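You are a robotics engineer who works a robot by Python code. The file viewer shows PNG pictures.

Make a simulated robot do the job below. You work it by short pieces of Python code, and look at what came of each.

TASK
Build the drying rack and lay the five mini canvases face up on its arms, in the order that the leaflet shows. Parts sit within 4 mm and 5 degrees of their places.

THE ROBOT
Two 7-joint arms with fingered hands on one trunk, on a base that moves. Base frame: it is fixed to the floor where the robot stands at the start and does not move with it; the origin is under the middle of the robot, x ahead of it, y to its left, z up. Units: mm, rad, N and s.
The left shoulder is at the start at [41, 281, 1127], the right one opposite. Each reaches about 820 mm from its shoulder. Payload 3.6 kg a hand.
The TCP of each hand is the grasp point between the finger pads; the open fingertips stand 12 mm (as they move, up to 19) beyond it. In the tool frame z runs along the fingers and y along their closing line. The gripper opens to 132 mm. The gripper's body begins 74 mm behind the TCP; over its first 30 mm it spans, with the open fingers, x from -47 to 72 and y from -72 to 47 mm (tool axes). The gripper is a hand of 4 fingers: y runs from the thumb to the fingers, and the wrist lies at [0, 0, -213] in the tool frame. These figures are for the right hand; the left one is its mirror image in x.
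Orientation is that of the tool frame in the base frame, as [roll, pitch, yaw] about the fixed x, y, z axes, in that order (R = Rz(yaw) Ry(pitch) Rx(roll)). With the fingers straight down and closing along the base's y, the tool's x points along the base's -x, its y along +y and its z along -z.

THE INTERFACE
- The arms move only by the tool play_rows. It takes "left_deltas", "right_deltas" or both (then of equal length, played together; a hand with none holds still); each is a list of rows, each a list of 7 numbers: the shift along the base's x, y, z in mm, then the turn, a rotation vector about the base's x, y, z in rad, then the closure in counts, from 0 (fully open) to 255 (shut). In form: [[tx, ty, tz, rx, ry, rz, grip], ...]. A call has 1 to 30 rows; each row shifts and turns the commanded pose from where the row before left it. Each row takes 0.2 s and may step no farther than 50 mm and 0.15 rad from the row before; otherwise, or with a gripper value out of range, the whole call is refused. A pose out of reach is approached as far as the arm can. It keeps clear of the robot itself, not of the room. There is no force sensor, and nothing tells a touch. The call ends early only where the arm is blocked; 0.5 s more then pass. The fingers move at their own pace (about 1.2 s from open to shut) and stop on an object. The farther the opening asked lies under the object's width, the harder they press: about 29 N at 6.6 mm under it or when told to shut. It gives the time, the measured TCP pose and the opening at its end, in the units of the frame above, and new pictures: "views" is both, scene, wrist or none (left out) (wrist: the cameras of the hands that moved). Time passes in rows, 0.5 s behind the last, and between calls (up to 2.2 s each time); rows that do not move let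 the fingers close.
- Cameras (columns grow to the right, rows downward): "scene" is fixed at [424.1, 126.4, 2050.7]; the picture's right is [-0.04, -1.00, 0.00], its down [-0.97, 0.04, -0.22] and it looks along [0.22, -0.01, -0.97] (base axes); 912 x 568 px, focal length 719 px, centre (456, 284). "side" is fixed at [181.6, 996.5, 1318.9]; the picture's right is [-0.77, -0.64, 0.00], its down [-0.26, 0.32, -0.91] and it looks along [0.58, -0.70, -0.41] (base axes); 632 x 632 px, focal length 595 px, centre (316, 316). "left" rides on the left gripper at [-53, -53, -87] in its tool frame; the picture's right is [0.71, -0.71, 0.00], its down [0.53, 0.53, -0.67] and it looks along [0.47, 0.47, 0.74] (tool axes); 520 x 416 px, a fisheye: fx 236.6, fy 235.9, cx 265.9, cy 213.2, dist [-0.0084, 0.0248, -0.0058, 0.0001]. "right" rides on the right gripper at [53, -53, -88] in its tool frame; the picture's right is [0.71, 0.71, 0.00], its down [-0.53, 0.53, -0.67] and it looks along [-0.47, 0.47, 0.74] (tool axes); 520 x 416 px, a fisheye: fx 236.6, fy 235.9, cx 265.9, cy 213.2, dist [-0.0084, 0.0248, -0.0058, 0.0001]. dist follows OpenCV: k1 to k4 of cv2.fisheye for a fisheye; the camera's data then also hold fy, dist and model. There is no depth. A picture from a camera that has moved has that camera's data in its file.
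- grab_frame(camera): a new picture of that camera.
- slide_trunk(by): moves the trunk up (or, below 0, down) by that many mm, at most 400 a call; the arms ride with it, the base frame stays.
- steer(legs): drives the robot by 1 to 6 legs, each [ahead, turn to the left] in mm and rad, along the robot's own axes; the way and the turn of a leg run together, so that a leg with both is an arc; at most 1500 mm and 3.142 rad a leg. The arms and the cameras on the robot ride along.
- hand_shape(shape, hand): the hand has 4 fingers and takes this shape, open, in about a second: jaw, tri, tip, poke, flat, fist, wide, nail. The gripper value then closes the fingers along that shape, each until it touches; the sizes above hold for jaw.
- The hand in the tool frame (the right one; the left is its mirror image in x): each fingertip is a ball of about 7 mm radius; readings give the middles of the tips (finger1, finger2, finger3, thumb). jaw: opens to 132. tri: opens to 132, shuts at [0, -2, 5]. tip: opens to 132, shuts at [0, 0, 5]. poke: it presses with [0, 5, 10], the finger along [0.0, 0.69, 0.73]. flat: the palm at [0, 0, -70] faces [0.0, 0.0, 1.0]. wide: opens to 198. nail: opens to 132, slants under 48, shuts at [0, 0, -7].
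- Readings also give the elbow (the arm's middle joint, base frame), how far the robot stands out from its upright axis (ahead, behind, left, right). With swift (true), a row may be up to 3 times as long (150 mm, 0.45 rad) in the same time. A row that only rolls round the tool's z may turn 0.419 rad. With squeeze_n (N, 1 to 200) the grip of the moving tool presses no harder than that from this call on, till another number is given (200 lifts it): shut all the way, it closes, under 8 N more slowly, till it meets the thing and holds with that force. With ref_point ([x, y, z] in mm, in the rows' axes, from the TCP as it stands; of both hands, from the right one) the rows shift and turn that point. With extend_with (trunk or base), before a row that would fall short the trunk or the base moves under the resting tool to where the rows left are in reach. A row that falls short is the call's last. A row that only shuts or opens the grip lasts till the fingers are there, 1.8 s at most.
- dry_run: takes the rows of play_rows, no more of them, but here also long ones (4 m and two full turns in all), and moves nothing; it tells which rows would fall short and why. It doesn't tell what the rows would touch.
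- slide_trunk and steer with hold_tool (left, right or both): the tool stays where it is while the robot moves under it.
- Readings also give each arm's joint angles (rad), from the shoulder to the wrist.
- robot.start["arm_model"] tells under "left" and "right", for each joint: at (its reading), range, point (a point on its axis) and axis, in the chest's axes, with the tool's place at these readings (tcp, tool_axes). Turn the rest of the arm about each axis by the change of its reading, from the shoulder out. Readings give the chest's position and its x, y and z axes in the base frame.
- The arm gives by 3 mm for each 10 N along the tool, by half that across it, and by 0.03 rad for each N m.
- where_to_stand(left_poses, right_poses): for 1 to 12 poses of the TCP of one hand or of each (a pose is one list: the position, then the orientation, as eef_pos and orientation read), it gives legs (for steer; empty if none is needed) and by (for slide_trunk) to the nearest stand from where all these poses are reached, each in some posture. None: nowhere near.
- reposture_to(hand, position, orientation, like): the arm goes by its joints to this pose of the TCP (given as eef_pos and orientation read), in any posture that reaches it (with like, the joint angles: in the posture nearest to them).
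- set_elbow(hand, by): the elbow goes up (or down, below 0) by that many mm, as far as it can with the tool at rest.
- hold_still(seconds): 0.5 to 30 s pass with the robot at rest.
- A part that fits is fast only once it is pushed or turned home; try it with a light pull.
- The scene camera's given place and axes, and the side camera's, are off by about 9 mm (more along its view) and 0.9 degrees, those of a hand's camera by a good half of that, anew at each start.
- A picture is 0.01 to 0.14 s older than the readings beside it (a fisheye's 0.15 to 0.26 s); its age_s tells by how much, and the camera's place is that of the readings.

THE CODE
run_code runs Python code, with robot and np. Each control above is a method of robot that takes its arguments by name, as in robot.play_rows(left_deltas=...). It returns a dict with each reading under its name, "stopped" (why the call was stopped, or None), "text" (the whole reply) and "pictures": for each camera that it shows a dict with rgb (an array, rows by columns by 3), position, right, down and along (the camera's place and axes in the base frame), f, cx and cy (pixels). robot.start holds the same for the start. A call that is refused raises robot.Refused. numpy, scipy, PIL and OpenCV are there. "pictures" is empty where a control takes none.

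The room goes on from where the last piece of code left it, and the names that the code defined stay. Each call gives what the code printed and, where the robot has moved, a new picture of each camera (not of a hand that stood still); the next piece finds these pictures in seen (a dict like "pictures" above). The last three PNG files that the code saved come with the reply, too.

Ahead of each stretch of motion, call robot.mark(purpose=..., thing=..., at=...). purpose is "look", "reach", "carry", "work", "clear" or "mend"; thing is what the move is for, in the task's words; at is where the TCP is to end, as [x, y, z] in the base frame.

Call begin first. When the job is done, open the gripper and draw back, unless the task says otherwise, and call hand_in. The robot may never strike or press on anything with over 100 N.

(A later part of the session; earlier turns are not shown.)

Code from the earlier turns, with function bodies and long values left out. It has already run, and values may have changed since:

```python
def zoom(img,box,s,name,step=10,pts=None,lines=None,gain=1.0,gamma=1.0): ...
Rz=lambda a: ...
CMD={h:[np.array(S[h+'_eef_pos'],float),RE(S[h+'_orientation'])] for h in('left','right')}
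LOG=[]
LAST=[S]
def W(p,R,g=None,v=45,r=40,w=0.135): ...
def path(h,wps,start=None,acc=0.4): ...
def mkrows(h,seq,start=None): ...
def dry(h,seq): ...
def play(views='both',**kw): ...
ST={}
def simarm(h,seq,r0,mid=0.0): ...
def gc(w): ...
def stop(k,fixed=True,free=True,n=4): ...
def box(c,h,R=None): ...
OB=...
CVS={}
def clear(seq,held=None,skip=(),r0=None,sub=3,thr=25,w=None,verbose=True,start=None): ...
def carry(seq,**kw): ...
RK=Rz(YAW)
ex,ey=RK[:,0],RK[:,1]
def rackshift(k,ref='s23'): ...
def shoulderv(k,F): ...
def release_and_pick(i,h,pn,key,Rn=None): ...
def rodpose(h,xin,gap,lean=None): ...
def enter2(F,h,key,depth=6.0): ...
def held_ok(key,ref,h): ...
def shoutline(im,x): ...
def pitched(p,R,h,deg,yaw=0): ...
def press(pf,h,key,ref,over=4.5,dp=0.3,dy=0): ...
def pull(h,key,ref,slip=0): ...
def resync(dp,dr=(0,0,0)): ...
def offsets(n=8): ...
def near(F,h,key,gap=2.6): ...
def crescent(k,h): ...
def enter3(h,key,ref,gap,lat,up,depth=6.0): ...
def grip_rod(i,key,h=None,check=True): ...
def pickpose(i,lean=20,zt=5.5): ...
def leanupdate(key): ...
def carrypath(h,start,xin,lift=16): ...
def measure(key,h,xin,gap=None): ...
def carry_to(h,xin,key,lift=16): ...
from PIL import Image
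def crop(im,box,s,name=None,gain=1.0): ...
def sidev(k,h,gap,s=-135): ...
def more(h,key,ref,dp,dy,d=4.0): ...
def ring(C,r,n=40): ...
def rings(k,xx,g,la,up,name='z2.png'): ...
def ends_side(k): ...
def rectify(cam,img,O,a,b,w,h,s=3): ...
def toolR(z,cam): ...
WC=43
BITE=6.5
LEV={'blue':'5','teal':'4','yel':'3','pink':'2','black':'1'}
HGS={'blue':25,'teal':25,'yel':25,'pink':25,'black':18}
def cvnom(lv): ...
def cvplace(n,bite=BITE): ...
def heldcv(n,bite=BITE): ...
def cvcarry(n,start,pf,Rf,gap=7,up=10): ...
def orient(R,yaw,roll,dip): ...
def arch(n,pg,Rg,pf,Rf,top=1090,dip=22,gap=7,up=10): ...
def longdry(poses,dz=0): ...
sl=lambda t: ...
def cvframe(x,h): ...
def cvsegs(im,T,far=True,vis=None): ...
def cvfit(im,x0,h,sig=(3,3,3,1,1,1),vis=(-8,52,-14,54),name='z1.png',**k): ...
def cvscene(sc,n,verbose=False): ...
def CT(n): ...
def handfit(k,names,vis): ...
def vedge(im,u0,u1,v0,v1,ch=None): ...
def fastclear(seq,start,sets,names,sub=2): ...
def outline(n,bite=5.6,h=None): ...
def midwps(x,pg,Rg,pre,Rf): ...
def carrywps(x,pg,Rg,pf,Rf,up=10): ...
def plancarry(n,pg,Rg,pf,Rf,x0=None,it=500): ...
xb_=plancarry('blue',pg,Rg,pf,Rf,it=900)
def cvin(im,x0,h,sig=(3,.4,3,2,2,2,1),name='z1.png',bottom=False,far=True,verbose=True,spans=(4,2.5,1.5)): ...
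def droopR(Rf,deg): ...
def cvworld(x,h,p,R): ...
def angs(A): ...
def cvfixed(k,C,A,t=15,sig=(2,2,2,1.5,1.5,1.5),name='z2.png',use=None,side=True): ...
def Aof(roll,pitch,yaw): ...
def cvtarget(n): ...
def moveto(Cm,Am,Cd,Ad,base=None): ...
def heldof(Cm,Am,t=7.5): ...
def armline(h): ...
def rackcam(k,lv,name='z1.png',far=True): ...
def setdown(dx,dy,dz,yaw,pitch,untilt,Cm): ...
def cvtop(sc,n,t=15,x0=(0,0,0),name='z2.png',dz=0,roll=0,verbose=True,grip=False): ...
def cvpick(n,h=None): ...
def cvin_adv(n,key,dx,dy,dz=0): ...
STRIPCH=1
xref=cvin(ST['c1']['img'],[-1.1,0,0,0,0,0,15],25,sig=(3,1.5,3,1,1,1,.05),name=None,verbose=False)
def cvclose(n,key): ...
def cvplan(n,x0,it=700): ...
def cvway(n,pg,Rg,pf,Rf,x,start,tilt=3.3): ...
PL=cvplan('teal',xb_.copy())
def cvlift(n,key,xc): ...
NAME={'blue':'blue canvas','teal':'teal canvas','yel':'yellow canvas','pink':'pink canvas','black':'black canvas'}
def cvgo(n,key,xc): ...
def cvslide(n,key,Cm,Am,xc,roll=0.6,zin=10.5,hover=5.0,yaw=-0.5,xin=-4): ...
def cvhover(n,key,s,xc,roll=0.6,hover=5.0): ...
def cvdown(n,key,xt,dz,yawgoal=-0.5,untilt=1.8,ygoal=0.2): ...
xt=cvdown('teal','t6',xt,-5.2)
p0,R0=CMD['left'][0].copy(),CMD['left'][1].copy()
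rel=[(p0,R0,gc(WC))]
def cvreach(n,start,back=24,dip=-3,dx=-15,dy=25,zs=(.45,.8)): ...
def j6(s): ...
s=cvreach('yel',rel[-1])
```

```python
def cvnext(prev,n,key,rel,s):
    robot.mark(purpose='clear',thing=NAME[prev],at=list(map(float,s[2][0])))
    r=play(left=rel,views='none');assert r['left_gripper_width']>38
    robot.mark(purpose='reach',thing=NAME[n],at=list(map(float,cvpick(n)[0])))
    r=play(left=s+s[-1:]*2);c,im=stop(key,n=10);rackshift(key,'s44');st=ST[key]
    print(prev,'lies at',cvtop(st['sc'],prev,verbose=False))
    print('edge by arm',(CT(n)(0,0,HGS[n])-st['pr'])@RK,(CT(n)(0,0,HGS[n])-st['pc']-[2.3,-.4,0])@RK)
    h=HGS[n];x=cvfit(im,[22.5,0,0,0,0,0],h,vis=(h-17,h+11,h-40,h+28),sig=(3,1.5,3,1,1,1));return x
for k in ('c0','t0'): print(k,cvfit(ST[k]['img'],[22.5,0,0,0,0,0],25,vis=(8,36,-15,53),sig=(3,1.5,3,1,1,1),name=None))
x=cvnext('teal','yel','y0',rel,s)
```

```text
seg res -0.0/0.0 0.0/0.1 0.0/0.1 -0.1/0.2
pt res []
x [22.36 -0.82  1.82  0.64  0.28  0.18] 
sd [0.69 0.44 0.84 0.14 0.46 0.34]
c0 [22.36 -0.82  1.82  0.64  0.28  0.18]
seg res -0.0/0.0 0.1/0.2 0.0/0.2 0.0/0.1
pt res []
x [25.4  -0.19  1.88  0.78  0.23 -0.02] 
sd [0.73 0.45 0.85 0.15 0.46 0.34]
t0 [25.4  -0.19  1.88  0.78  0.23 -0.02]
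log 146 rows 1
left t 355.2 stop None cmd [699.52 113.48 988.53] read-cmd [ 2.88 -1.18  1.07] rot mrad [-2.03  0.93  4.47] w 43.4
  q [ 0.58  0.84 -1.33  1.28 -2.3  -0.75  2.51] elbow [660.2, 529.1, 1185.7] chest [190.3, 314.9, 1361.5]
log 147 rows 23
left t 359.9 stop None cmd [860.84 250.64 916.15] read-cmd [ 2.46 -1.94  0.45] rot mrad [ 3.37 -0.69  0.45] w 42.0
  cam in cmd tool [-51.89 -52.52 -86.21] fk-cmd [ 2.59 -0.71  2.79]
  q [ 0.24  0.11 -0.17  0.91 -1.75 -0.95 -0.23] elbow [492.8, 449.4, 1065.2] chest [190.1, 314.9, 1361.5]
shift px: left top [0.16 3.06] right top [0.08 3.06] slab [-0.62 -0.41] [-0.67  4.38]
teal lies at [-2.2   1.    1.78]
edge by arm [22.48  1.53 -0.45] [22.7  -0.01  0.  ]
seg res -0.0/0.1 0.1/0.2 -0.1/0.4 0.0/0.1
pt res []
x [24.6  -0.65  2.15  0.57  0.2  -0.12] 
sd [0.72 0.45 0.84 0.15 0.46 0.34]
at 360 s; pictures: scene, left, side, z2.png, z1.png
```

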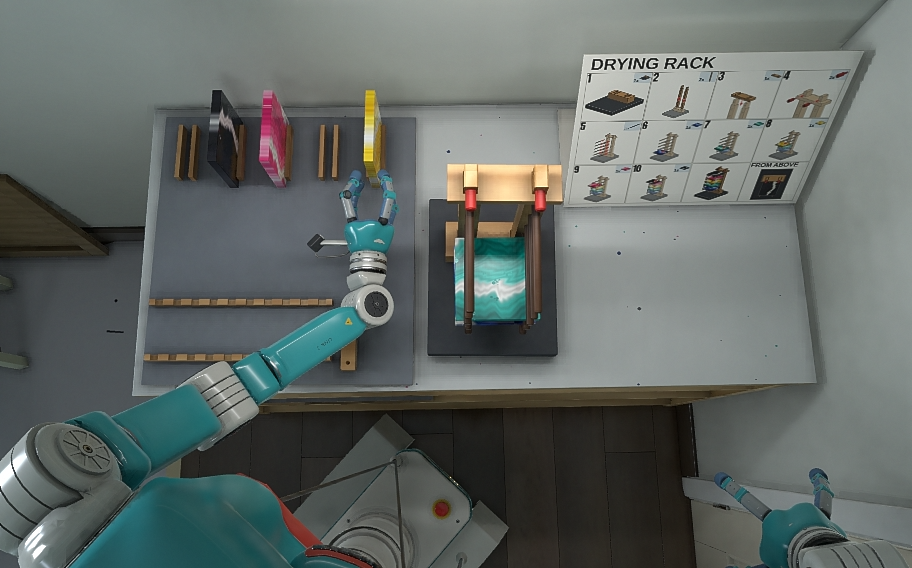

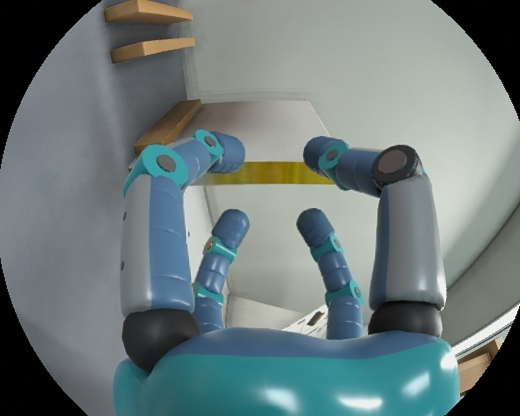

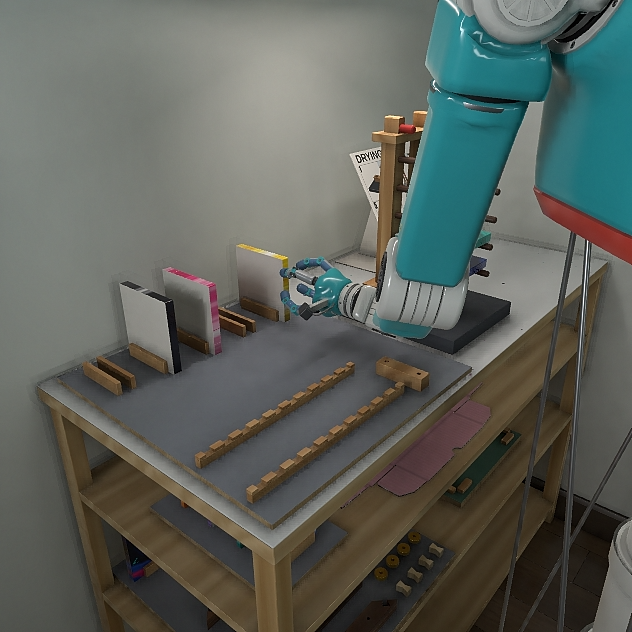

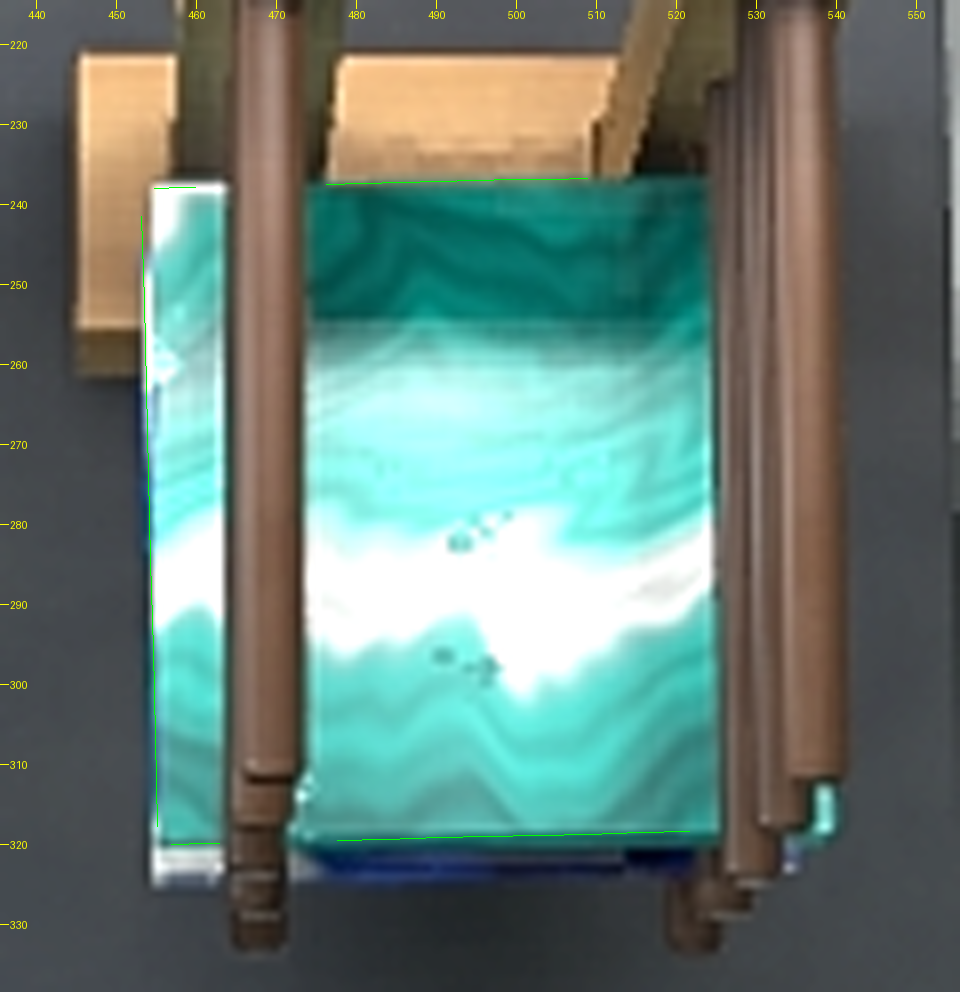

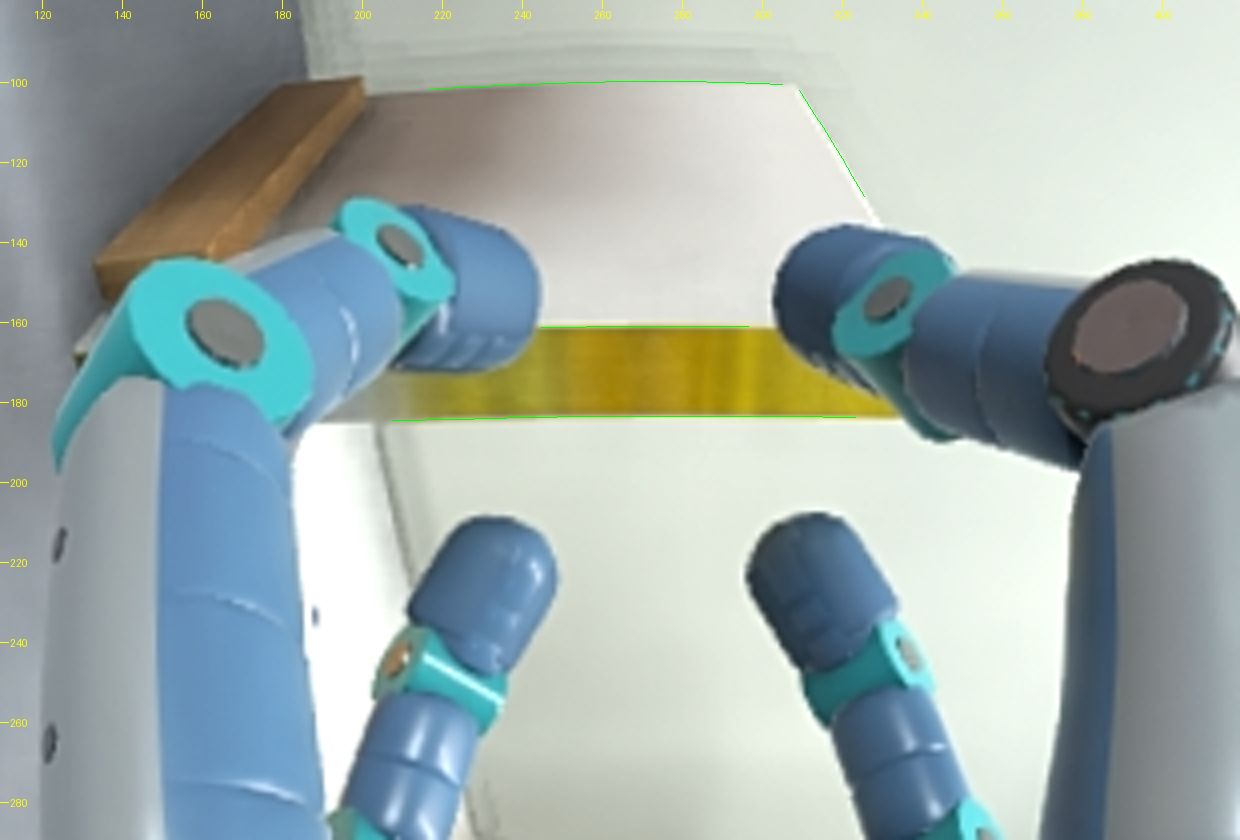

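```python
def hedge(im,v0,v1,u0,u1,ch=1): return vedge(np.transpose(im,(1,0,2)),v0,v1,u0,u1,ch)
for k in ['s35','s44','s63','s83','s99','c0','t0','y0']:
    if 'sc' not in ST[k]: continue
    sc=ST[k]['sc'];print(k,'slab front',vedge(sc,435,460,351,359,1),vedge(sc,530,550,351,359,1),'back',vedge(sc,432,444,195,203,1),'right',hedge(sc,290,340,553,560),'left',hedge(sc,290,340,425,432),'block back',vedge(sc,482,508,217,226,1),'front',vedge(sc,446,452,252,258.5,1),'left',hedge(sc,224,240,442,448))
print(cvtop(ST['y0']['sc'],'teal',x0=(-2,0,1.5),name=None))
sc=ST['y0']['sc'];g=np.dstack([sc[...,1]]*3);print('teal by green',cvtop(g,'teal',x0=(-2,0,1.5),name='z2.png'))
```

```text
s35 slab front 355.32 356.17 back 198.52 right 556.5 left 427.46 block back 221.52 front 255.56 left 445.4
s44 slab front 355.45 356.15 back 198.52 right 556.5 left 427.44 block back 221.52 front 257.58 left 445.4
s63 slab front 355.03 356.18 back 198.52 right 556.48 left 427.45 block back 221.52 front 255.56 left 445.4
s83 slab front 355.22 356.23 back 198.52 right 556.47 left 427.46 block back 221.52 front 255.55 left 445.4
s99 slab front 355.25 356.25 back 198.51 right 556.47 left 427.46 block back 221.52 front 255.56 left 445.4
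c0 slab front 355.38 356.17 back 198.51 right 556.46 left 427.47 block back 221.52 front 255.55 left 445.4
t0 slab front 355.39 356.17 back 198.51 right 556.46 left 427.47 block back 221.52 front 255.56 left 445.4
y0 slab front 355.47 356.2 back 198.51 right 556.45 left 427.47 block back 221.52 front 255.56 left 445.41
seg res 0.3/0.2 -0.5/0.0 -0.0/0.4 -0.2/0.1 0.6/0.0
pt res []
x [-2.2  1.   1.8] 
sd [0.13 0.17 0.23]
[-2.2  1.   1.8]
seg res 0.1/0.2 -0.4/0.0 -0.0/0.4 -0.1/0.2 0.7/0.0
pt res []
x [-2.21  0.98  1.97] 
sd [0.12 0.17 0.23]
teal by green [-2.21  0.98  1.97]
at 360 s; pictures: z2.png
```

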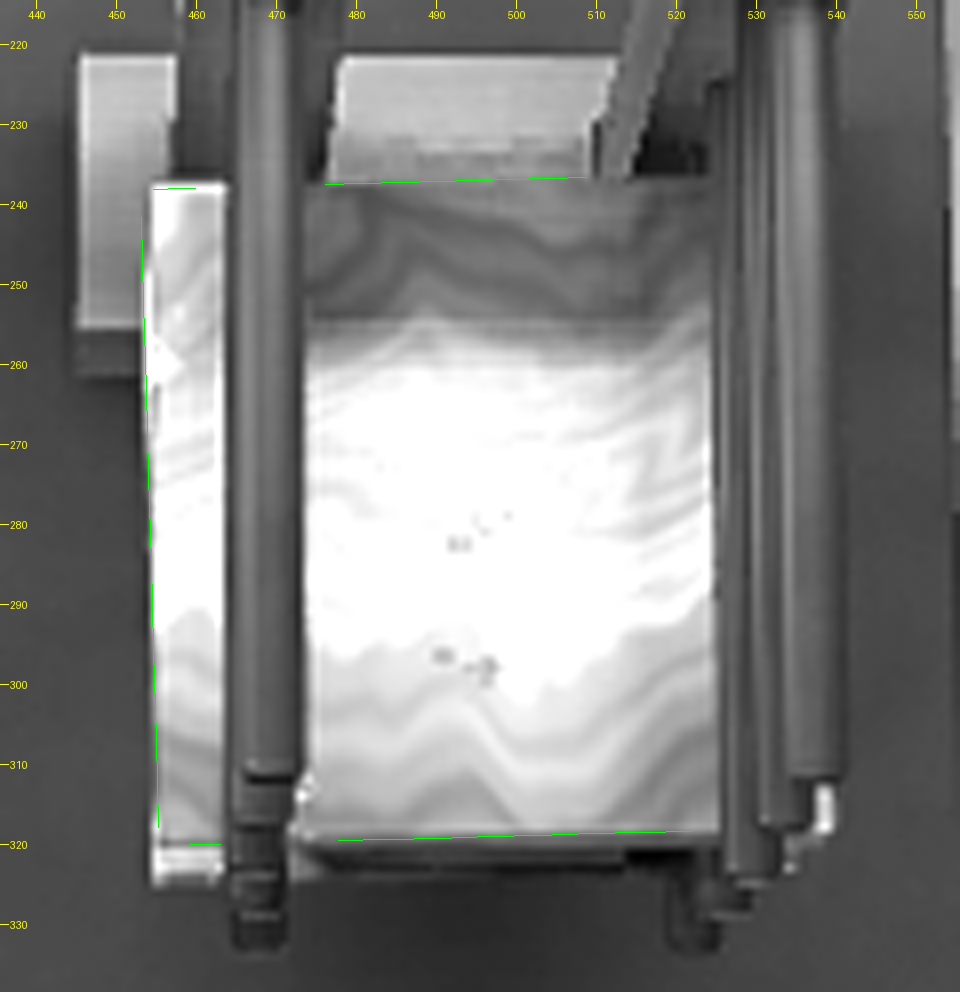

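```python
x=cvin_adv('yel','y1',24.9,0.2,0.5);print('blue had',xref)
```

```text
log 148 rows 6
left t 361.2 stop None cmd [885.73 249.89 916.65] read-cmd [ 2.27 -0.59  1.15] rot mrad [ 3.37 -0.69  0.45] w 42.0
  cam in cmd tool [-51.87 -53.07 -82.82] fk-cmd [ 2.3  -1.32  2.33]
  q [ 0.32  0.14 -0.17  0.8  -1.74 -0.94 -0.17] elbow [516.9, 439.2, 1076.7] chest [190.2, 315.0, 1361.5]
strip 189.56 213.79 (blue had 187.7 212.2) by arm [-2.18 -0.01 -1.65]
seg res -0.1/0.2 -0.2/0.1 0.1/0.3 0.4/0.6 0.1/0.1 -0.0/0.4 -0.1/0.8
pt res []
x [-1.91 -0.28 -0.52  0.61 -0.73 -0.71 14.97] 
sd [0.18 0.15 0.58 0.09 0.33 0.27 0.06]
blue had [-0.22 -0.69 -0.02  0.67  0.09 -0.1  14.99]
at 361 s; pictures: scene, left, side, z1.png
```

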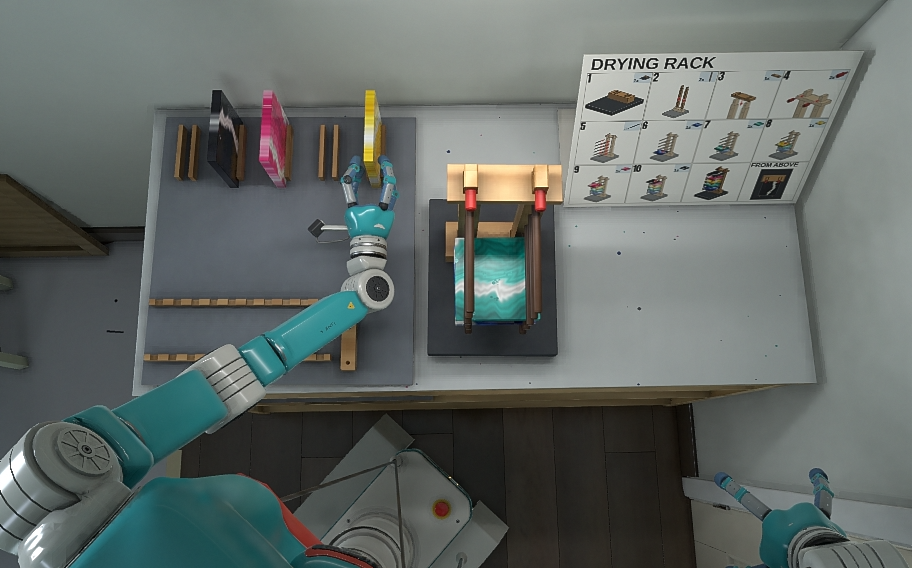

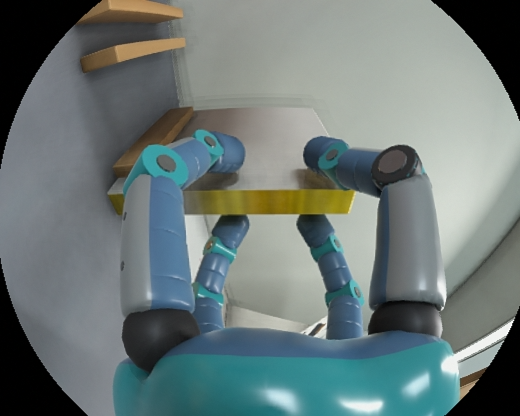

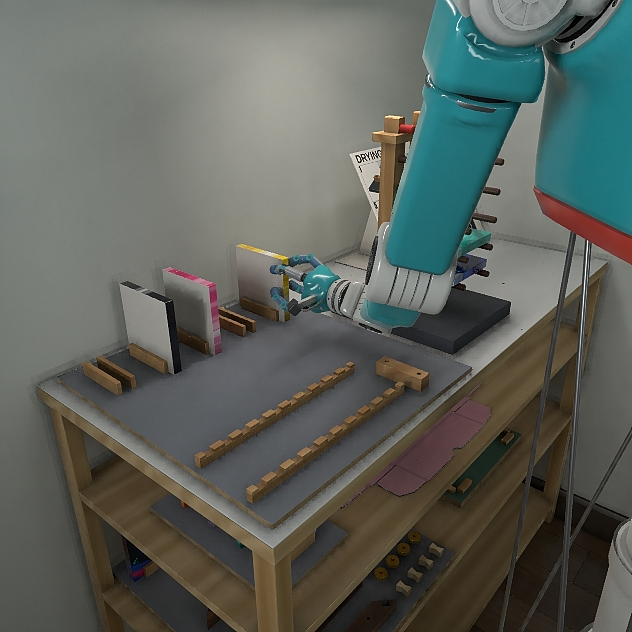

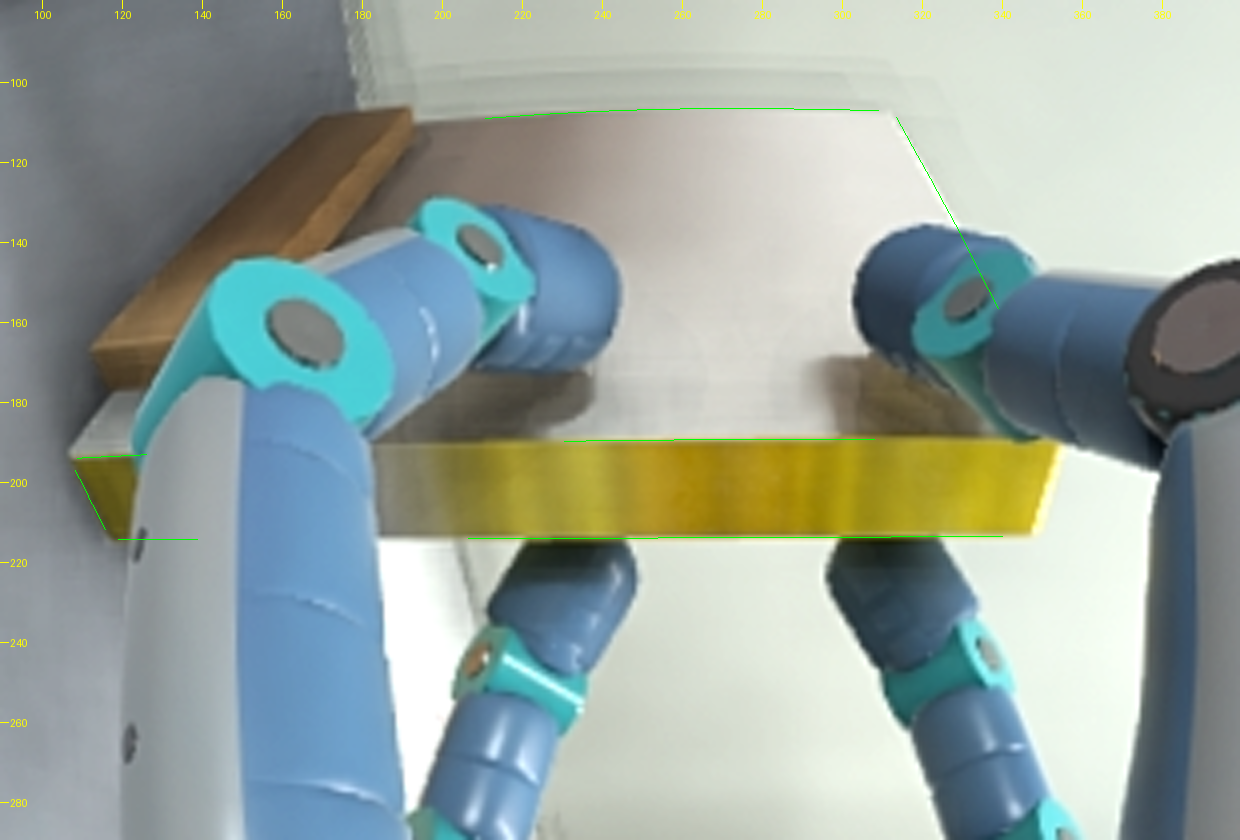

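```python
print(HGS,LEV,NAME,BITE,CVS)
print([k for k in ST if k[0] in 'bty'])
for n in LEV: print(n,cvtarget(n))
```

```text
{'blue': 25, 'teal': 25, 'yel': 25, 'pink': 25, 'black': 18} {'blue': '5', 'teal': '4', 'yel': '3', 'pink': '2', 'black': '1'} {'blue': 'blue canvas', 'teal': 'teal canvas', 'yel': 'yellow canvas', 'pink': 'pink canvas', 'black': 'black canvas'} 6.5 {'teal': array([959.41, 587.46, 891.15]), 'black': array([957.08, 502.2 , 891.15]), 'pink': array([954.01, 417.19, 891.16]), 'blue': array([951.43, 332.1 , 891.15]), 'yel': array([948.77, 247.07, 891.16])}
['t0', 't1', 't2', 't3', 't4', 't5', 't6', 'y0', 'y1']
blue [677.22  50.47 937.71]
teal [676.87  50.5  987.71]
yel [ 676.51   50.52 1037.71]
pink [ 676.16   50.55 1087.72]
black [ 675.8    50.58 1137.71]
at 361 s; pictures: none, as the robot has not moved
```

```python
im=ST['y1']['img']
x=cvin(im,[-1.1,0,0,0,0,0,15],HGS['yel'],sig=(3,1.5,3,1,1,1,.05))
print('strip',vedge(im,266,280,181,196,STRIPCH),vedge(im,266,280,205,219,STRIPCH))
print((CT('yel')(0,0,HGS['yel'])-ST['y1']['pr'])@RK,(CT('yel')(0,0,HGS['yel'])-CMD['left'][0])@RK)
for k in ['t0','t1','t2']: print(k,(CT('teal')(0,0,HGS['teal'])-ST[k]['pr'])@RK,(CT('teal')(0,0,HGS['teal'])-ST[k]['pc'])@RK)
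Image.fromarray(ST['y1']['sc']).save('z2.png');Image.fromarray(ST['y1']['sd']).save('z3.png')
print([k for k in ST][-30:])
```

```text
seg res -0.1/0.2 -0.2/0.1 0.1/0.3 0.4/0.6 0.1/0.1 -0.0/0.4 -0.1/0.8
pt res []
x [-1.91 -0.28 -0.52  0.61 -0.73 -0.71 14.97] 
sd [0.18 0.15 0.58 0.09 0.33 0.27 0.06]
strip 189.56 213.79
[-2.18 -0.01 -1.65] [ 0.11 -0.52 -0.5 ]
t0 [21.98  0.66  0.25] [25.01 -0.32  0.  ]
t1 [-1.78 -0.84  0.35] [ 1.01 -1.42  0.  ]
t2 [-1.77 -1.04  0.35] [ 1.01 -1.42  0.  ]
['s101', 's102', 's103', 's104', 's105', 's106', 's107', 's108', 's109', 's110', 's111', 'c0', 'c1', 'c2', 'c3', 'c4', 'c5', 'c6', 'c7', 'c8', 'c9', 't0', 't1', 't2', 't3', 't4', 't5', 't6', 'y0', 'y1']
at 361 s; pictures: z1.png, z2.png, z3.png
```

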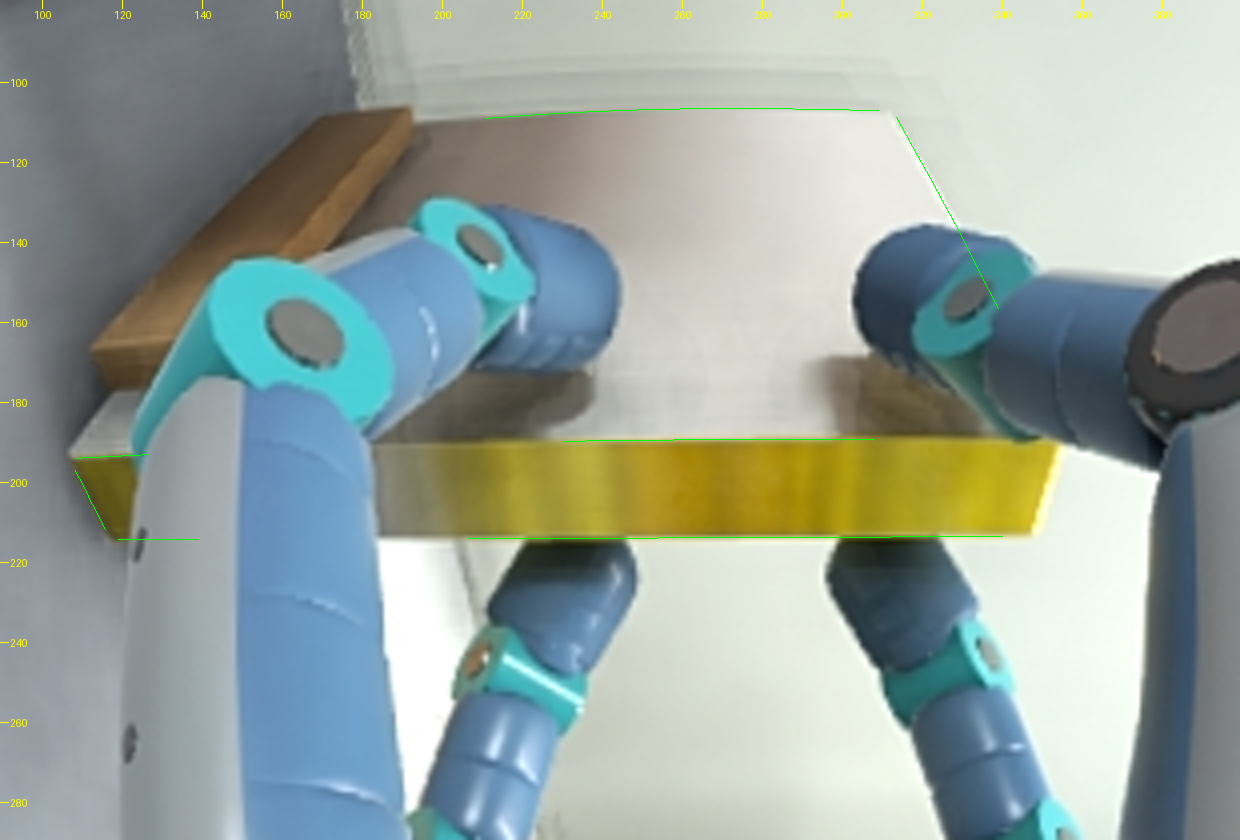

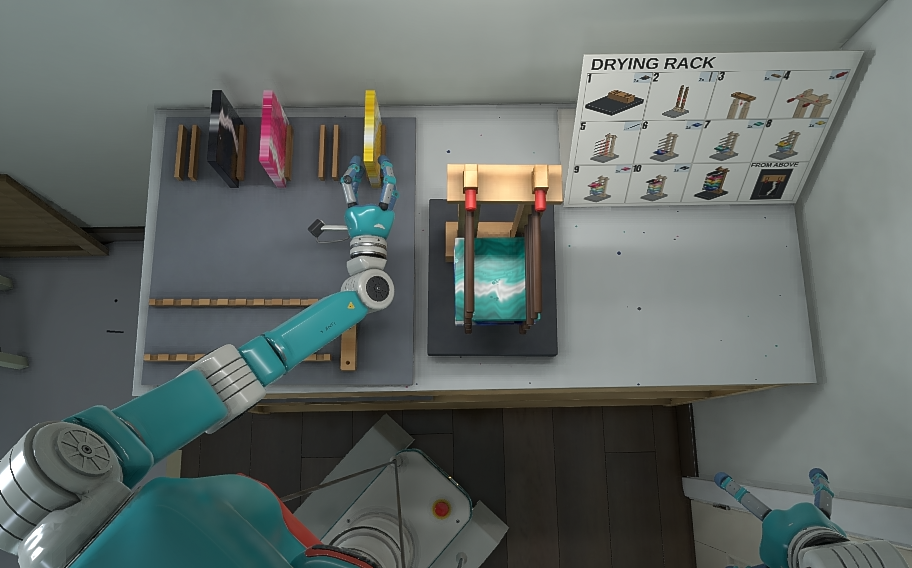

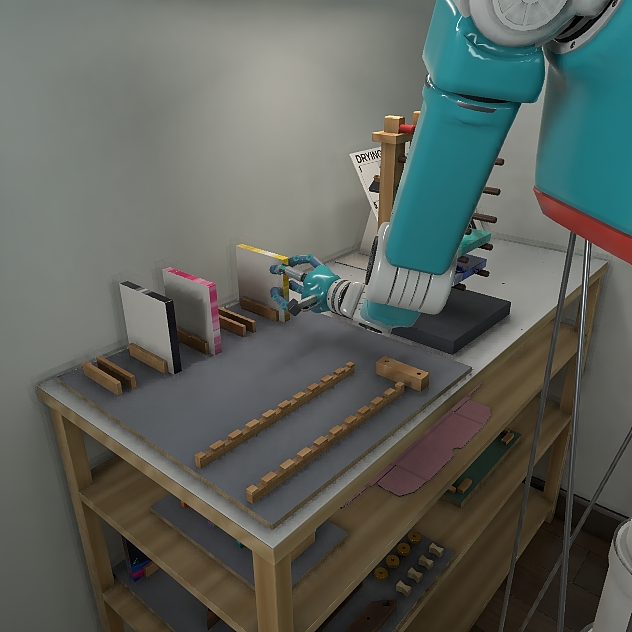

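```python
p0,R0=CMD['left'][0].copy(),CMD['left'][1].copy()
p1=p0-1.0*ex+[0,0,-0.3]
robot.mark(purpose='reach',thing=NAME['yel'],at=list(map(float,p1)))
r=play(left=[(p1,R0,gc(38)),(p1,R0,255),(p1,R0,255)],squeeze_n=7);c,im=stop('y2',n=10);print(r['left_fingertips'])
xc=cvin(im,[-1.5,-.8,0,0,0,0,13],HGS['yel'])
```

```text
log 149 rows 3
left t 362.9 stop None cmd [884.73 249.93 916.35] read-cmd [ 3.07 -2.43 -0.45] rot mrad [ 3.37 -0.69  0.45] w 21.7
  cam in cmd tool [-51.88 -51.24 -84.27] fk-cmd [ 2.68 -1.75  2.39]
  q [ 0.32  0.14 -0.17  0.8  -1.75 -0.94 -0.17] elbow [512.4, 438.6, 1077.8] chest [190.2, 314.9, 1361.5]
[[-15.8, -0.1, 4.6], [0.1, 15.8, 4.5], [15.7, 0.0, 4.1], [-0.9, -15.5, 3.8]]
seg res 0.2/0.4 -0.1/0.1 -0.2/0.3 0.2/0.1 0.0/0.1 0.0/0.3 -0.0/0.5
pt res []
x [-1.37 -0.36  1.44  0.51 -0.31 -0.39 12.95] 
sd [0.17 0.14 0.51 0.09 0.3  0.25 0.11]
at 363 s; pictures: scene, left, side, z1.png
```

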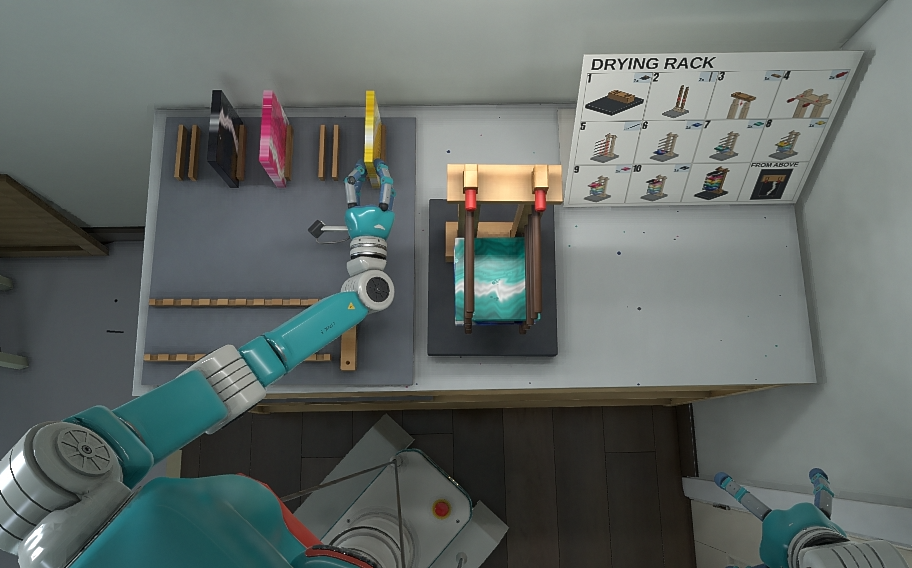

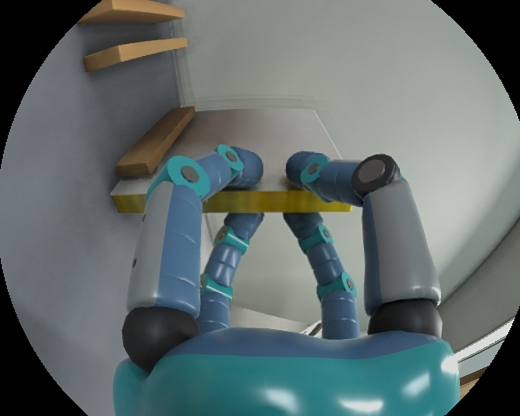

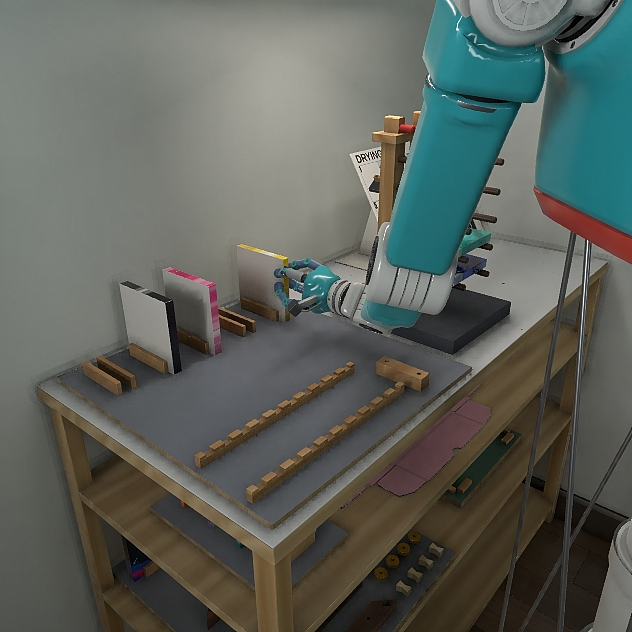

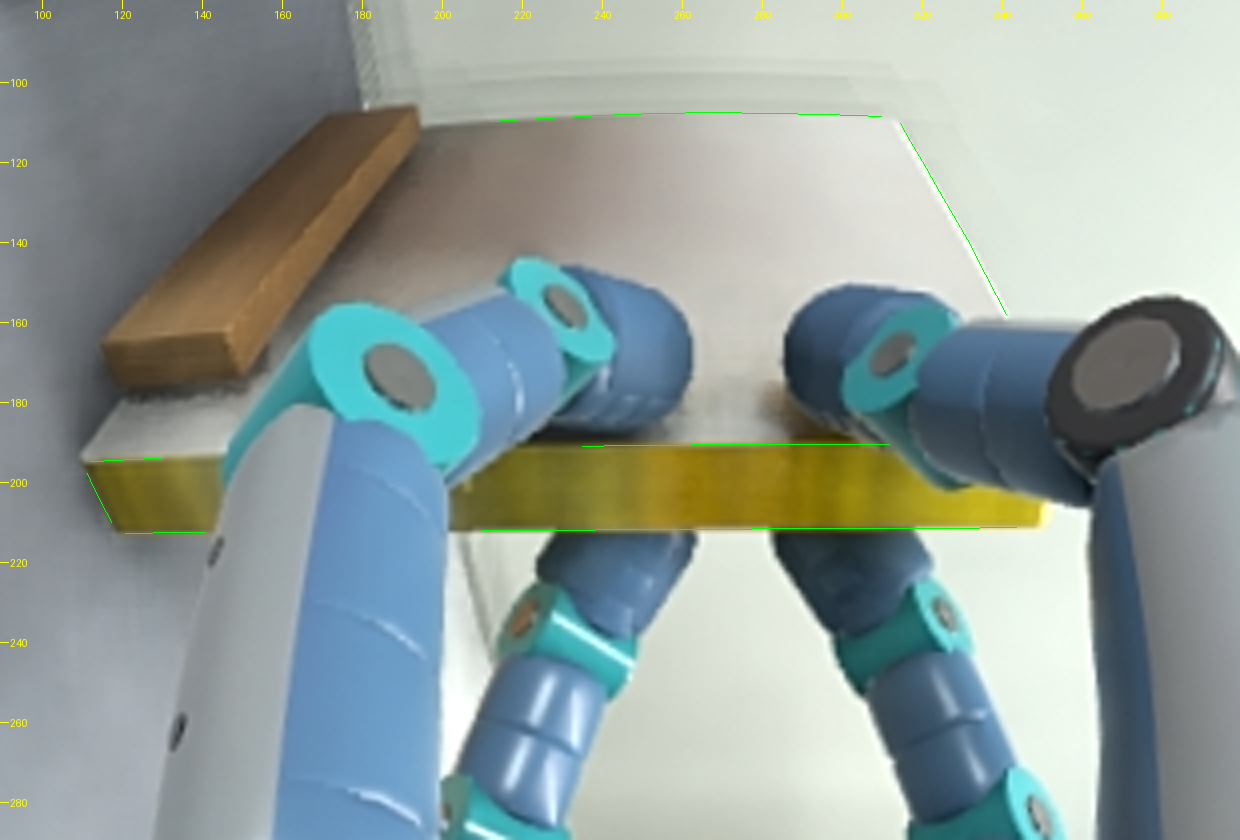

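```python
print(PL[4].reshape(3,6).round(),xb_.reshape(3,6).round())
PLteal=PL
```

```text
[[-130.   52.   55.   12.   15.    5.]
 [-158.   92.   57.   22.   27.   11.]
 [ -74.   64.   45.   68.   70.   10.]] [[ -75.   36.   62.    9.   10.    6.]
 [-116.   75.   96.   35.   35.   15.]
 [ -66.   60.   82.   65.   65.   13.]]
at 363 s; pictures: none, as the robot has not moved
```

```python
DIP=np.array([2.,6.,5.])
x0=np.array([-60,40,55,9,10,2, -90,70,70,35,35,6, -50,50,55,65,65,5.])
PL=cvplan('yel',x0)
s=cvway('yel',*PL,start=(PL[0],PL[1],255));j6(s)
Q=np.array([a[0] for a in simarm('left',s,LAST[0],0.01)]);print(Q[::2].round(2))
```

```text
cost 28.0 -> 16.3
[[-21.  29.  52.   9.  10.   3.]
 [-44.  90.  73.  42.  43.   8.]
 [-31.  71.  49.  65.  66.   6.]]
rows 22 {('hand', 'holder'): (21.3, 0), ('arm', 'table'): (30.1, 0), ('arm', 'slab'): (57.2, 0), ('arm', 'holder'): (14.9, 0), ('arm', 'railF'): (35.3, 0), ('arm', 'railN'): (56.9, 0), ('held', 'cvteal'): (27.0, 15), ('held', 'armL3'): (28.0, 17), ('held', 'postL'): (24.1, 19), ('held', 'armL2'): (26.9, 21)} 
 margins [0.84 0.55 2.24 0.62 1.14 1.07 2.5 ] ikerr 0.0 qend [-0.15  0.85 -0.32  1.66 -0.27  0.68  0.16] elbow [ 547.  682. 1150.]
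J6 max 0.67 largest step 0.21
every row is in reach
  J6 max 0.67 largest step 0.21 end [-0.14  0.89 -0.37  1.66 -0.19  0.67  0.1 ]
  J6 max 0.68 largest step 0.21 end [-0.15  0.85 -0.32  1.66 -0.27  0.68  0.16]
  J6 max 0.70 largest step 0.21 end [-0.17  0.8  -0.26  1.66 -0.39  0.7   0.25]
[[ 0.3   0.14 -0.17  0.85 -1.72 -0.93 -0.2 ]
 [ 0.24  0.15 -0.16  1.04 -1.64 -0.9  -0.37]
 [ 0.04  0.21 -0.15  1.42 -1.43 -0.68 -0.45]
 [-0.1   0.32 -0.16  1.65 -1.13 -0.5  -0.5 ]
 [-0.2   0.46 -0.17  1.8  -0.88 -0.36 -0.44]
 [-0.27  0.6  -0.17  1.87 -0.7  -0.18 -0.31]
 [-0.31  0.73 -0.16  1.9  -0.55  0.02 -0.17]
 [-0.3   0.81 -0.17  1.86 -0.43  0.23 -0.04]
 [-0.25  0.85 -0.23  1.78 -0.35  0.45  0.06]
 [-0.17  0.85 -0.3   1.68 -0.29  0.64  0.15]
 [-0.15  0.85 -0.32  1.66 -0.27  0.68  0.16]]
at 363 s; pictures: scene, side
```

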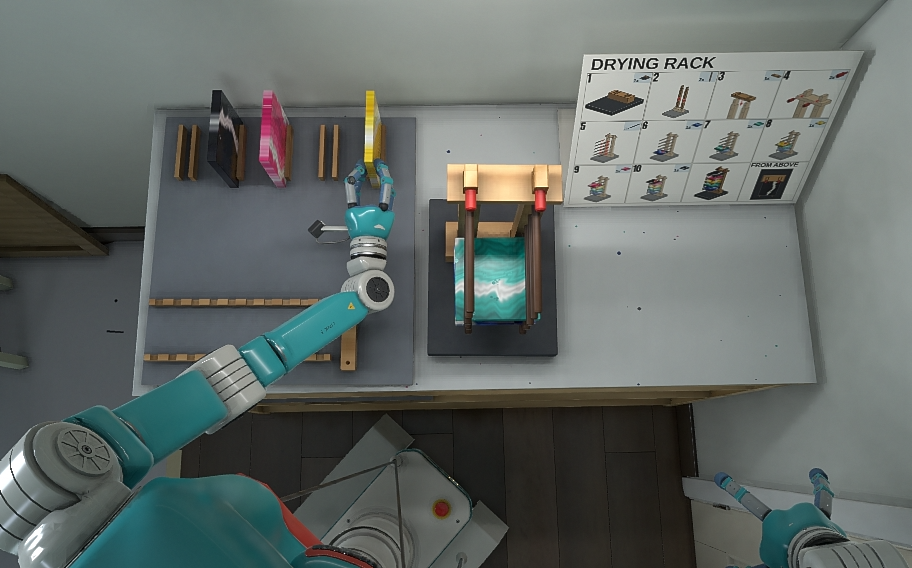

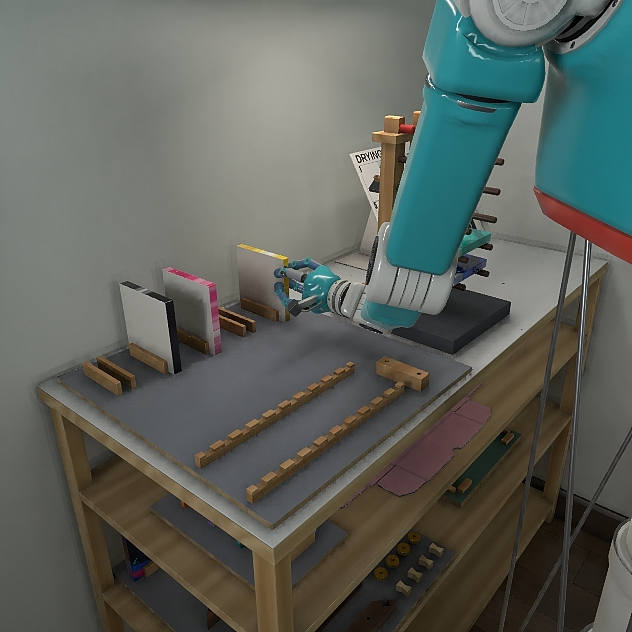

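```python
for i in range(126,150):
    r=LOG[i]['r'];print(i,LOG[i]['cmd']['left'][0].round(),np.array(r['left_joint angles']).round(2),np.array(r['left_elbow']).round(),np.array(r['chest position']).round())
r=robot.dry_run(left_deltas=mkrows('left',s));print(r['text'][:1500]);print(r.keys())
```

```text
126 [ 688.  100. 1129.] [ 0.36  0.37 -0.03  1.92  0.97 -1.37  0.36] [ 570.  481. 1101.] [ 187.  315. 1361.]
127 [ 668.  101. 1128.] [ 0.32  0.36 -0.06  1.98  0.92 -1.36  0.39] [ 568.  488. 1093.] [ 190.  314. 1362.]
128 [ 673.  101. 1128.] [ 0.33  0.37 -0.05  1.97  0.93 -1.37  0.39] [ 566.  487. 1095.] [ 190.  315. 1361.]
129 [865. 336. 916.] [ 0.38  0.68 -1.19  1.15 -0.84 -1.45 -0.02] [ 607.  539. 1128.] [ 190.  315. 1361.]
130 [887. 335. 917.] [ 0.41  0.67 -1.18  1.07 -0.83 -1.39  0.  ] [ 612.  528. 1128.] [ 190.  315. 1361.]
131 [887. 335. 917.] [ 0.41  0.67 -1.18  1.07 -0.83 -1.39  0.  ] [ 612.  528. 1128.] [ 190.  315. 1361.]
132 [887. 335. 917.] [ 0.41  0.67 -1.18  1.08 -0.83 -1.39  0.  ] [ 612.  528. 1128.] [ 190.  315. 1361.]
133 [887. 335. 933.] [ 0.4   0.72 -1.17  1.18 -0.81 -1.41 -0.05] [ 620.  539. 1136.] [ 190.  315. 1361.]
134 [699. 253. 950.] [ 0.46  1.   -1.52  1.25 -2.27 -1.09  2.5 ] [ 652.  592. 1198.] [ 190.  315. 1362.]
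135 [702. 116. 948.] [ 0.62  0.73 -1.48  1.06 -2.21 -0.93  2.5 ] [ 649.  501. 1167.] [ 190.  315. 1362.]
136 [701. 112. 936.] [ 0.62  0.7  -1.49  1.02 -2.2  -0.92  2.5 ] [ 644.  494. 1162.] [ 190.  315. 1362.]
137 [703. 112. 937.] [ 0.62  0.7  -1.49  1.02 -2.2  -0.91  2.49] [ 644.  494. 1162.] [ 190.  315. 1362.]
138 [703. 112. 937.] [ 0.62  0.7  -1.49  1.02 -2.2  -0.91  2.49] [ 645.  489. 1162.] [ 190.  315. 1362.]
139 [871. 590. 916.] [-0.09  1.01 -0.95  1.23 -1.1  -1.28  0.35] [ 567.  693. 1175.] [ 190.  315. 1361.]
140 [895. 590. 916.] [-0.04  1.   -0.95  1.14 -1.1  -1.22  0.39] [ 573.  681. 1171.] [ 190.  315. 1361.]
141 [895. 590. 916.] [-0.04  1.   -0.95  1.14 -1.1  -1.22  0.39] [ 578.  682. 1172.] [ 190.  315. 1361.]
142 [895. 590. 932.] [-0.07  1.05 -0.92  1.24 -1.07 -1.23  0.34] [ 580.  692. 1189.] [ 190.  315. 1361.]
143 [ 700.  253. 1002.] [ 0.37  1.14 -1.32  1.5  -2.33 -0.95  2.49] [ 652.  631. 1226.] [ 190.  315. 1362.]
144 [701. 116. 994.] [ 0.58  0.85 -1.33  1.28 -2.31 -0.78  2.51] [ 658.  530. 1183.] [ 190.  315. 1362.]
145 [700. 113. 989.] [ 0.58  0.84 -1.34  1.28 -2.3  -0.75  2.51] [ 660.  529. 1186.] [ 190.  315. 1362.]
146 [700. 113. 989.] [ 0.58  0.84 -1.34  1.28 -2.3  -0.75  2.51] [ 660.  529. 1186.] [ 190.  315. 1362.]
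147 [861. 251. 916.] [ 0.24  0.11 -0.17  0.91 -1.75 -0.95 -0.23] [ 493.  449. 1065.] [ 190.  315. 1362.]
148 [886. 250. 917.] [ 0.32  0.14 -0.17  0.8  -1.74 -0.94 -0.17] [ 517.  439. 1077.] [ 190.  315. 1362.]
149 [885. 250. 916.] [ 0.32  0.14 -0.17  0.8  -1.74 -0.94 -0.17] [ 512.  439. 1078.] [ 190.  315. 1362.]
every row is in reach
left fingertips at the last pose, as now bent (base frame): [[691.0, 248.0, 1042.0], [691.0, 249.0, 1064.0], [714.0, 249.0, 1064.0], [714.0, 247.0, 1042.0]]
dict_keys(['stopped', 'text', 'every row is in reach', 'left fingertips at the last pose, as now bent (base frame)', 'pictures'])
at 363 s; pictures: scene, side
```

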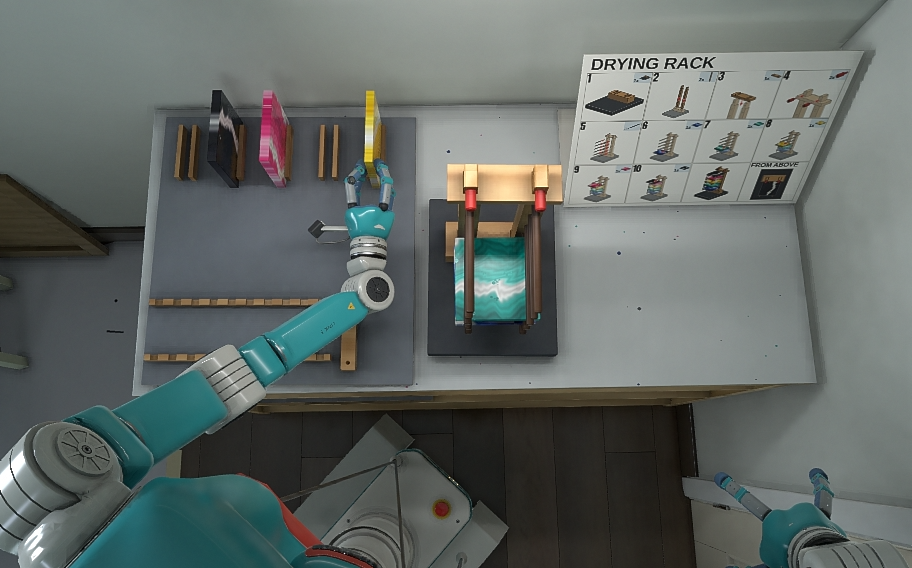

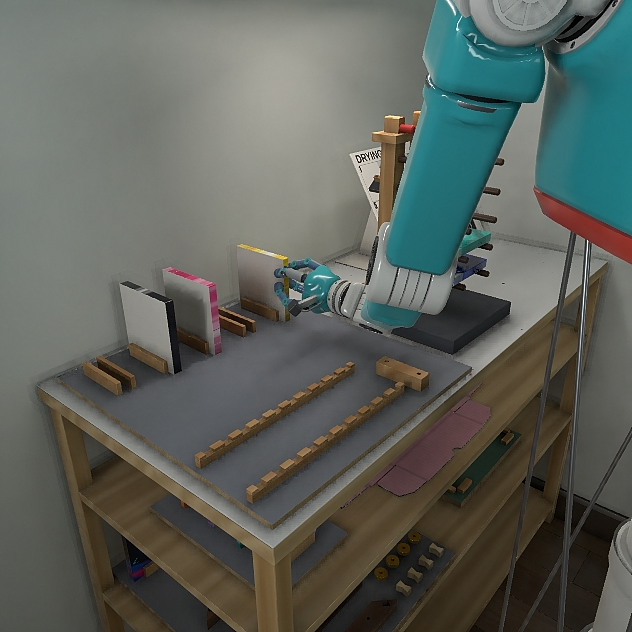

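```python
xc=cvlift('yel','y3',xc)
```

```text
log 150 rows 5
left t 364.1 stop None cmd [884.73 249.93 932.35] read-cmd [ 3.17 -0.43 -0.05] rot mrad [1.45 1.51 2.33] w 21.7
  cam in cmd tool [-52.31 -51.95 -83.9 ] fk-cmd [ 2.92 -0.21  2.35]
  q [ 0.27  0.14 -0.14  0.93 -1.71 -0.9  -0.27] elbow [508.5, 449.8, 1070.7] chest [190.4, 314.8, 1361.5]
seg res 0.1/0.6 -0.1/0.1 -0.1/0.3 0.1/0.1 0.0/0.1 0.0/1.0 -0.1/0.8
pt res []
x [-2.08 -0.29  0.99 -0.82  1.99 -0.42 12.85] 
sd [0.23 0.19 0.65 0.13 0.37 0.3  0.11]
[[-15.8, -0.1, 4.6], [-0.1, 14.7, 3.7], [15.4, -0.3, 4.3], [-0.5, -15.1, 5.5]]
at 364 s; pictures: scene, left, side, z1.png
```

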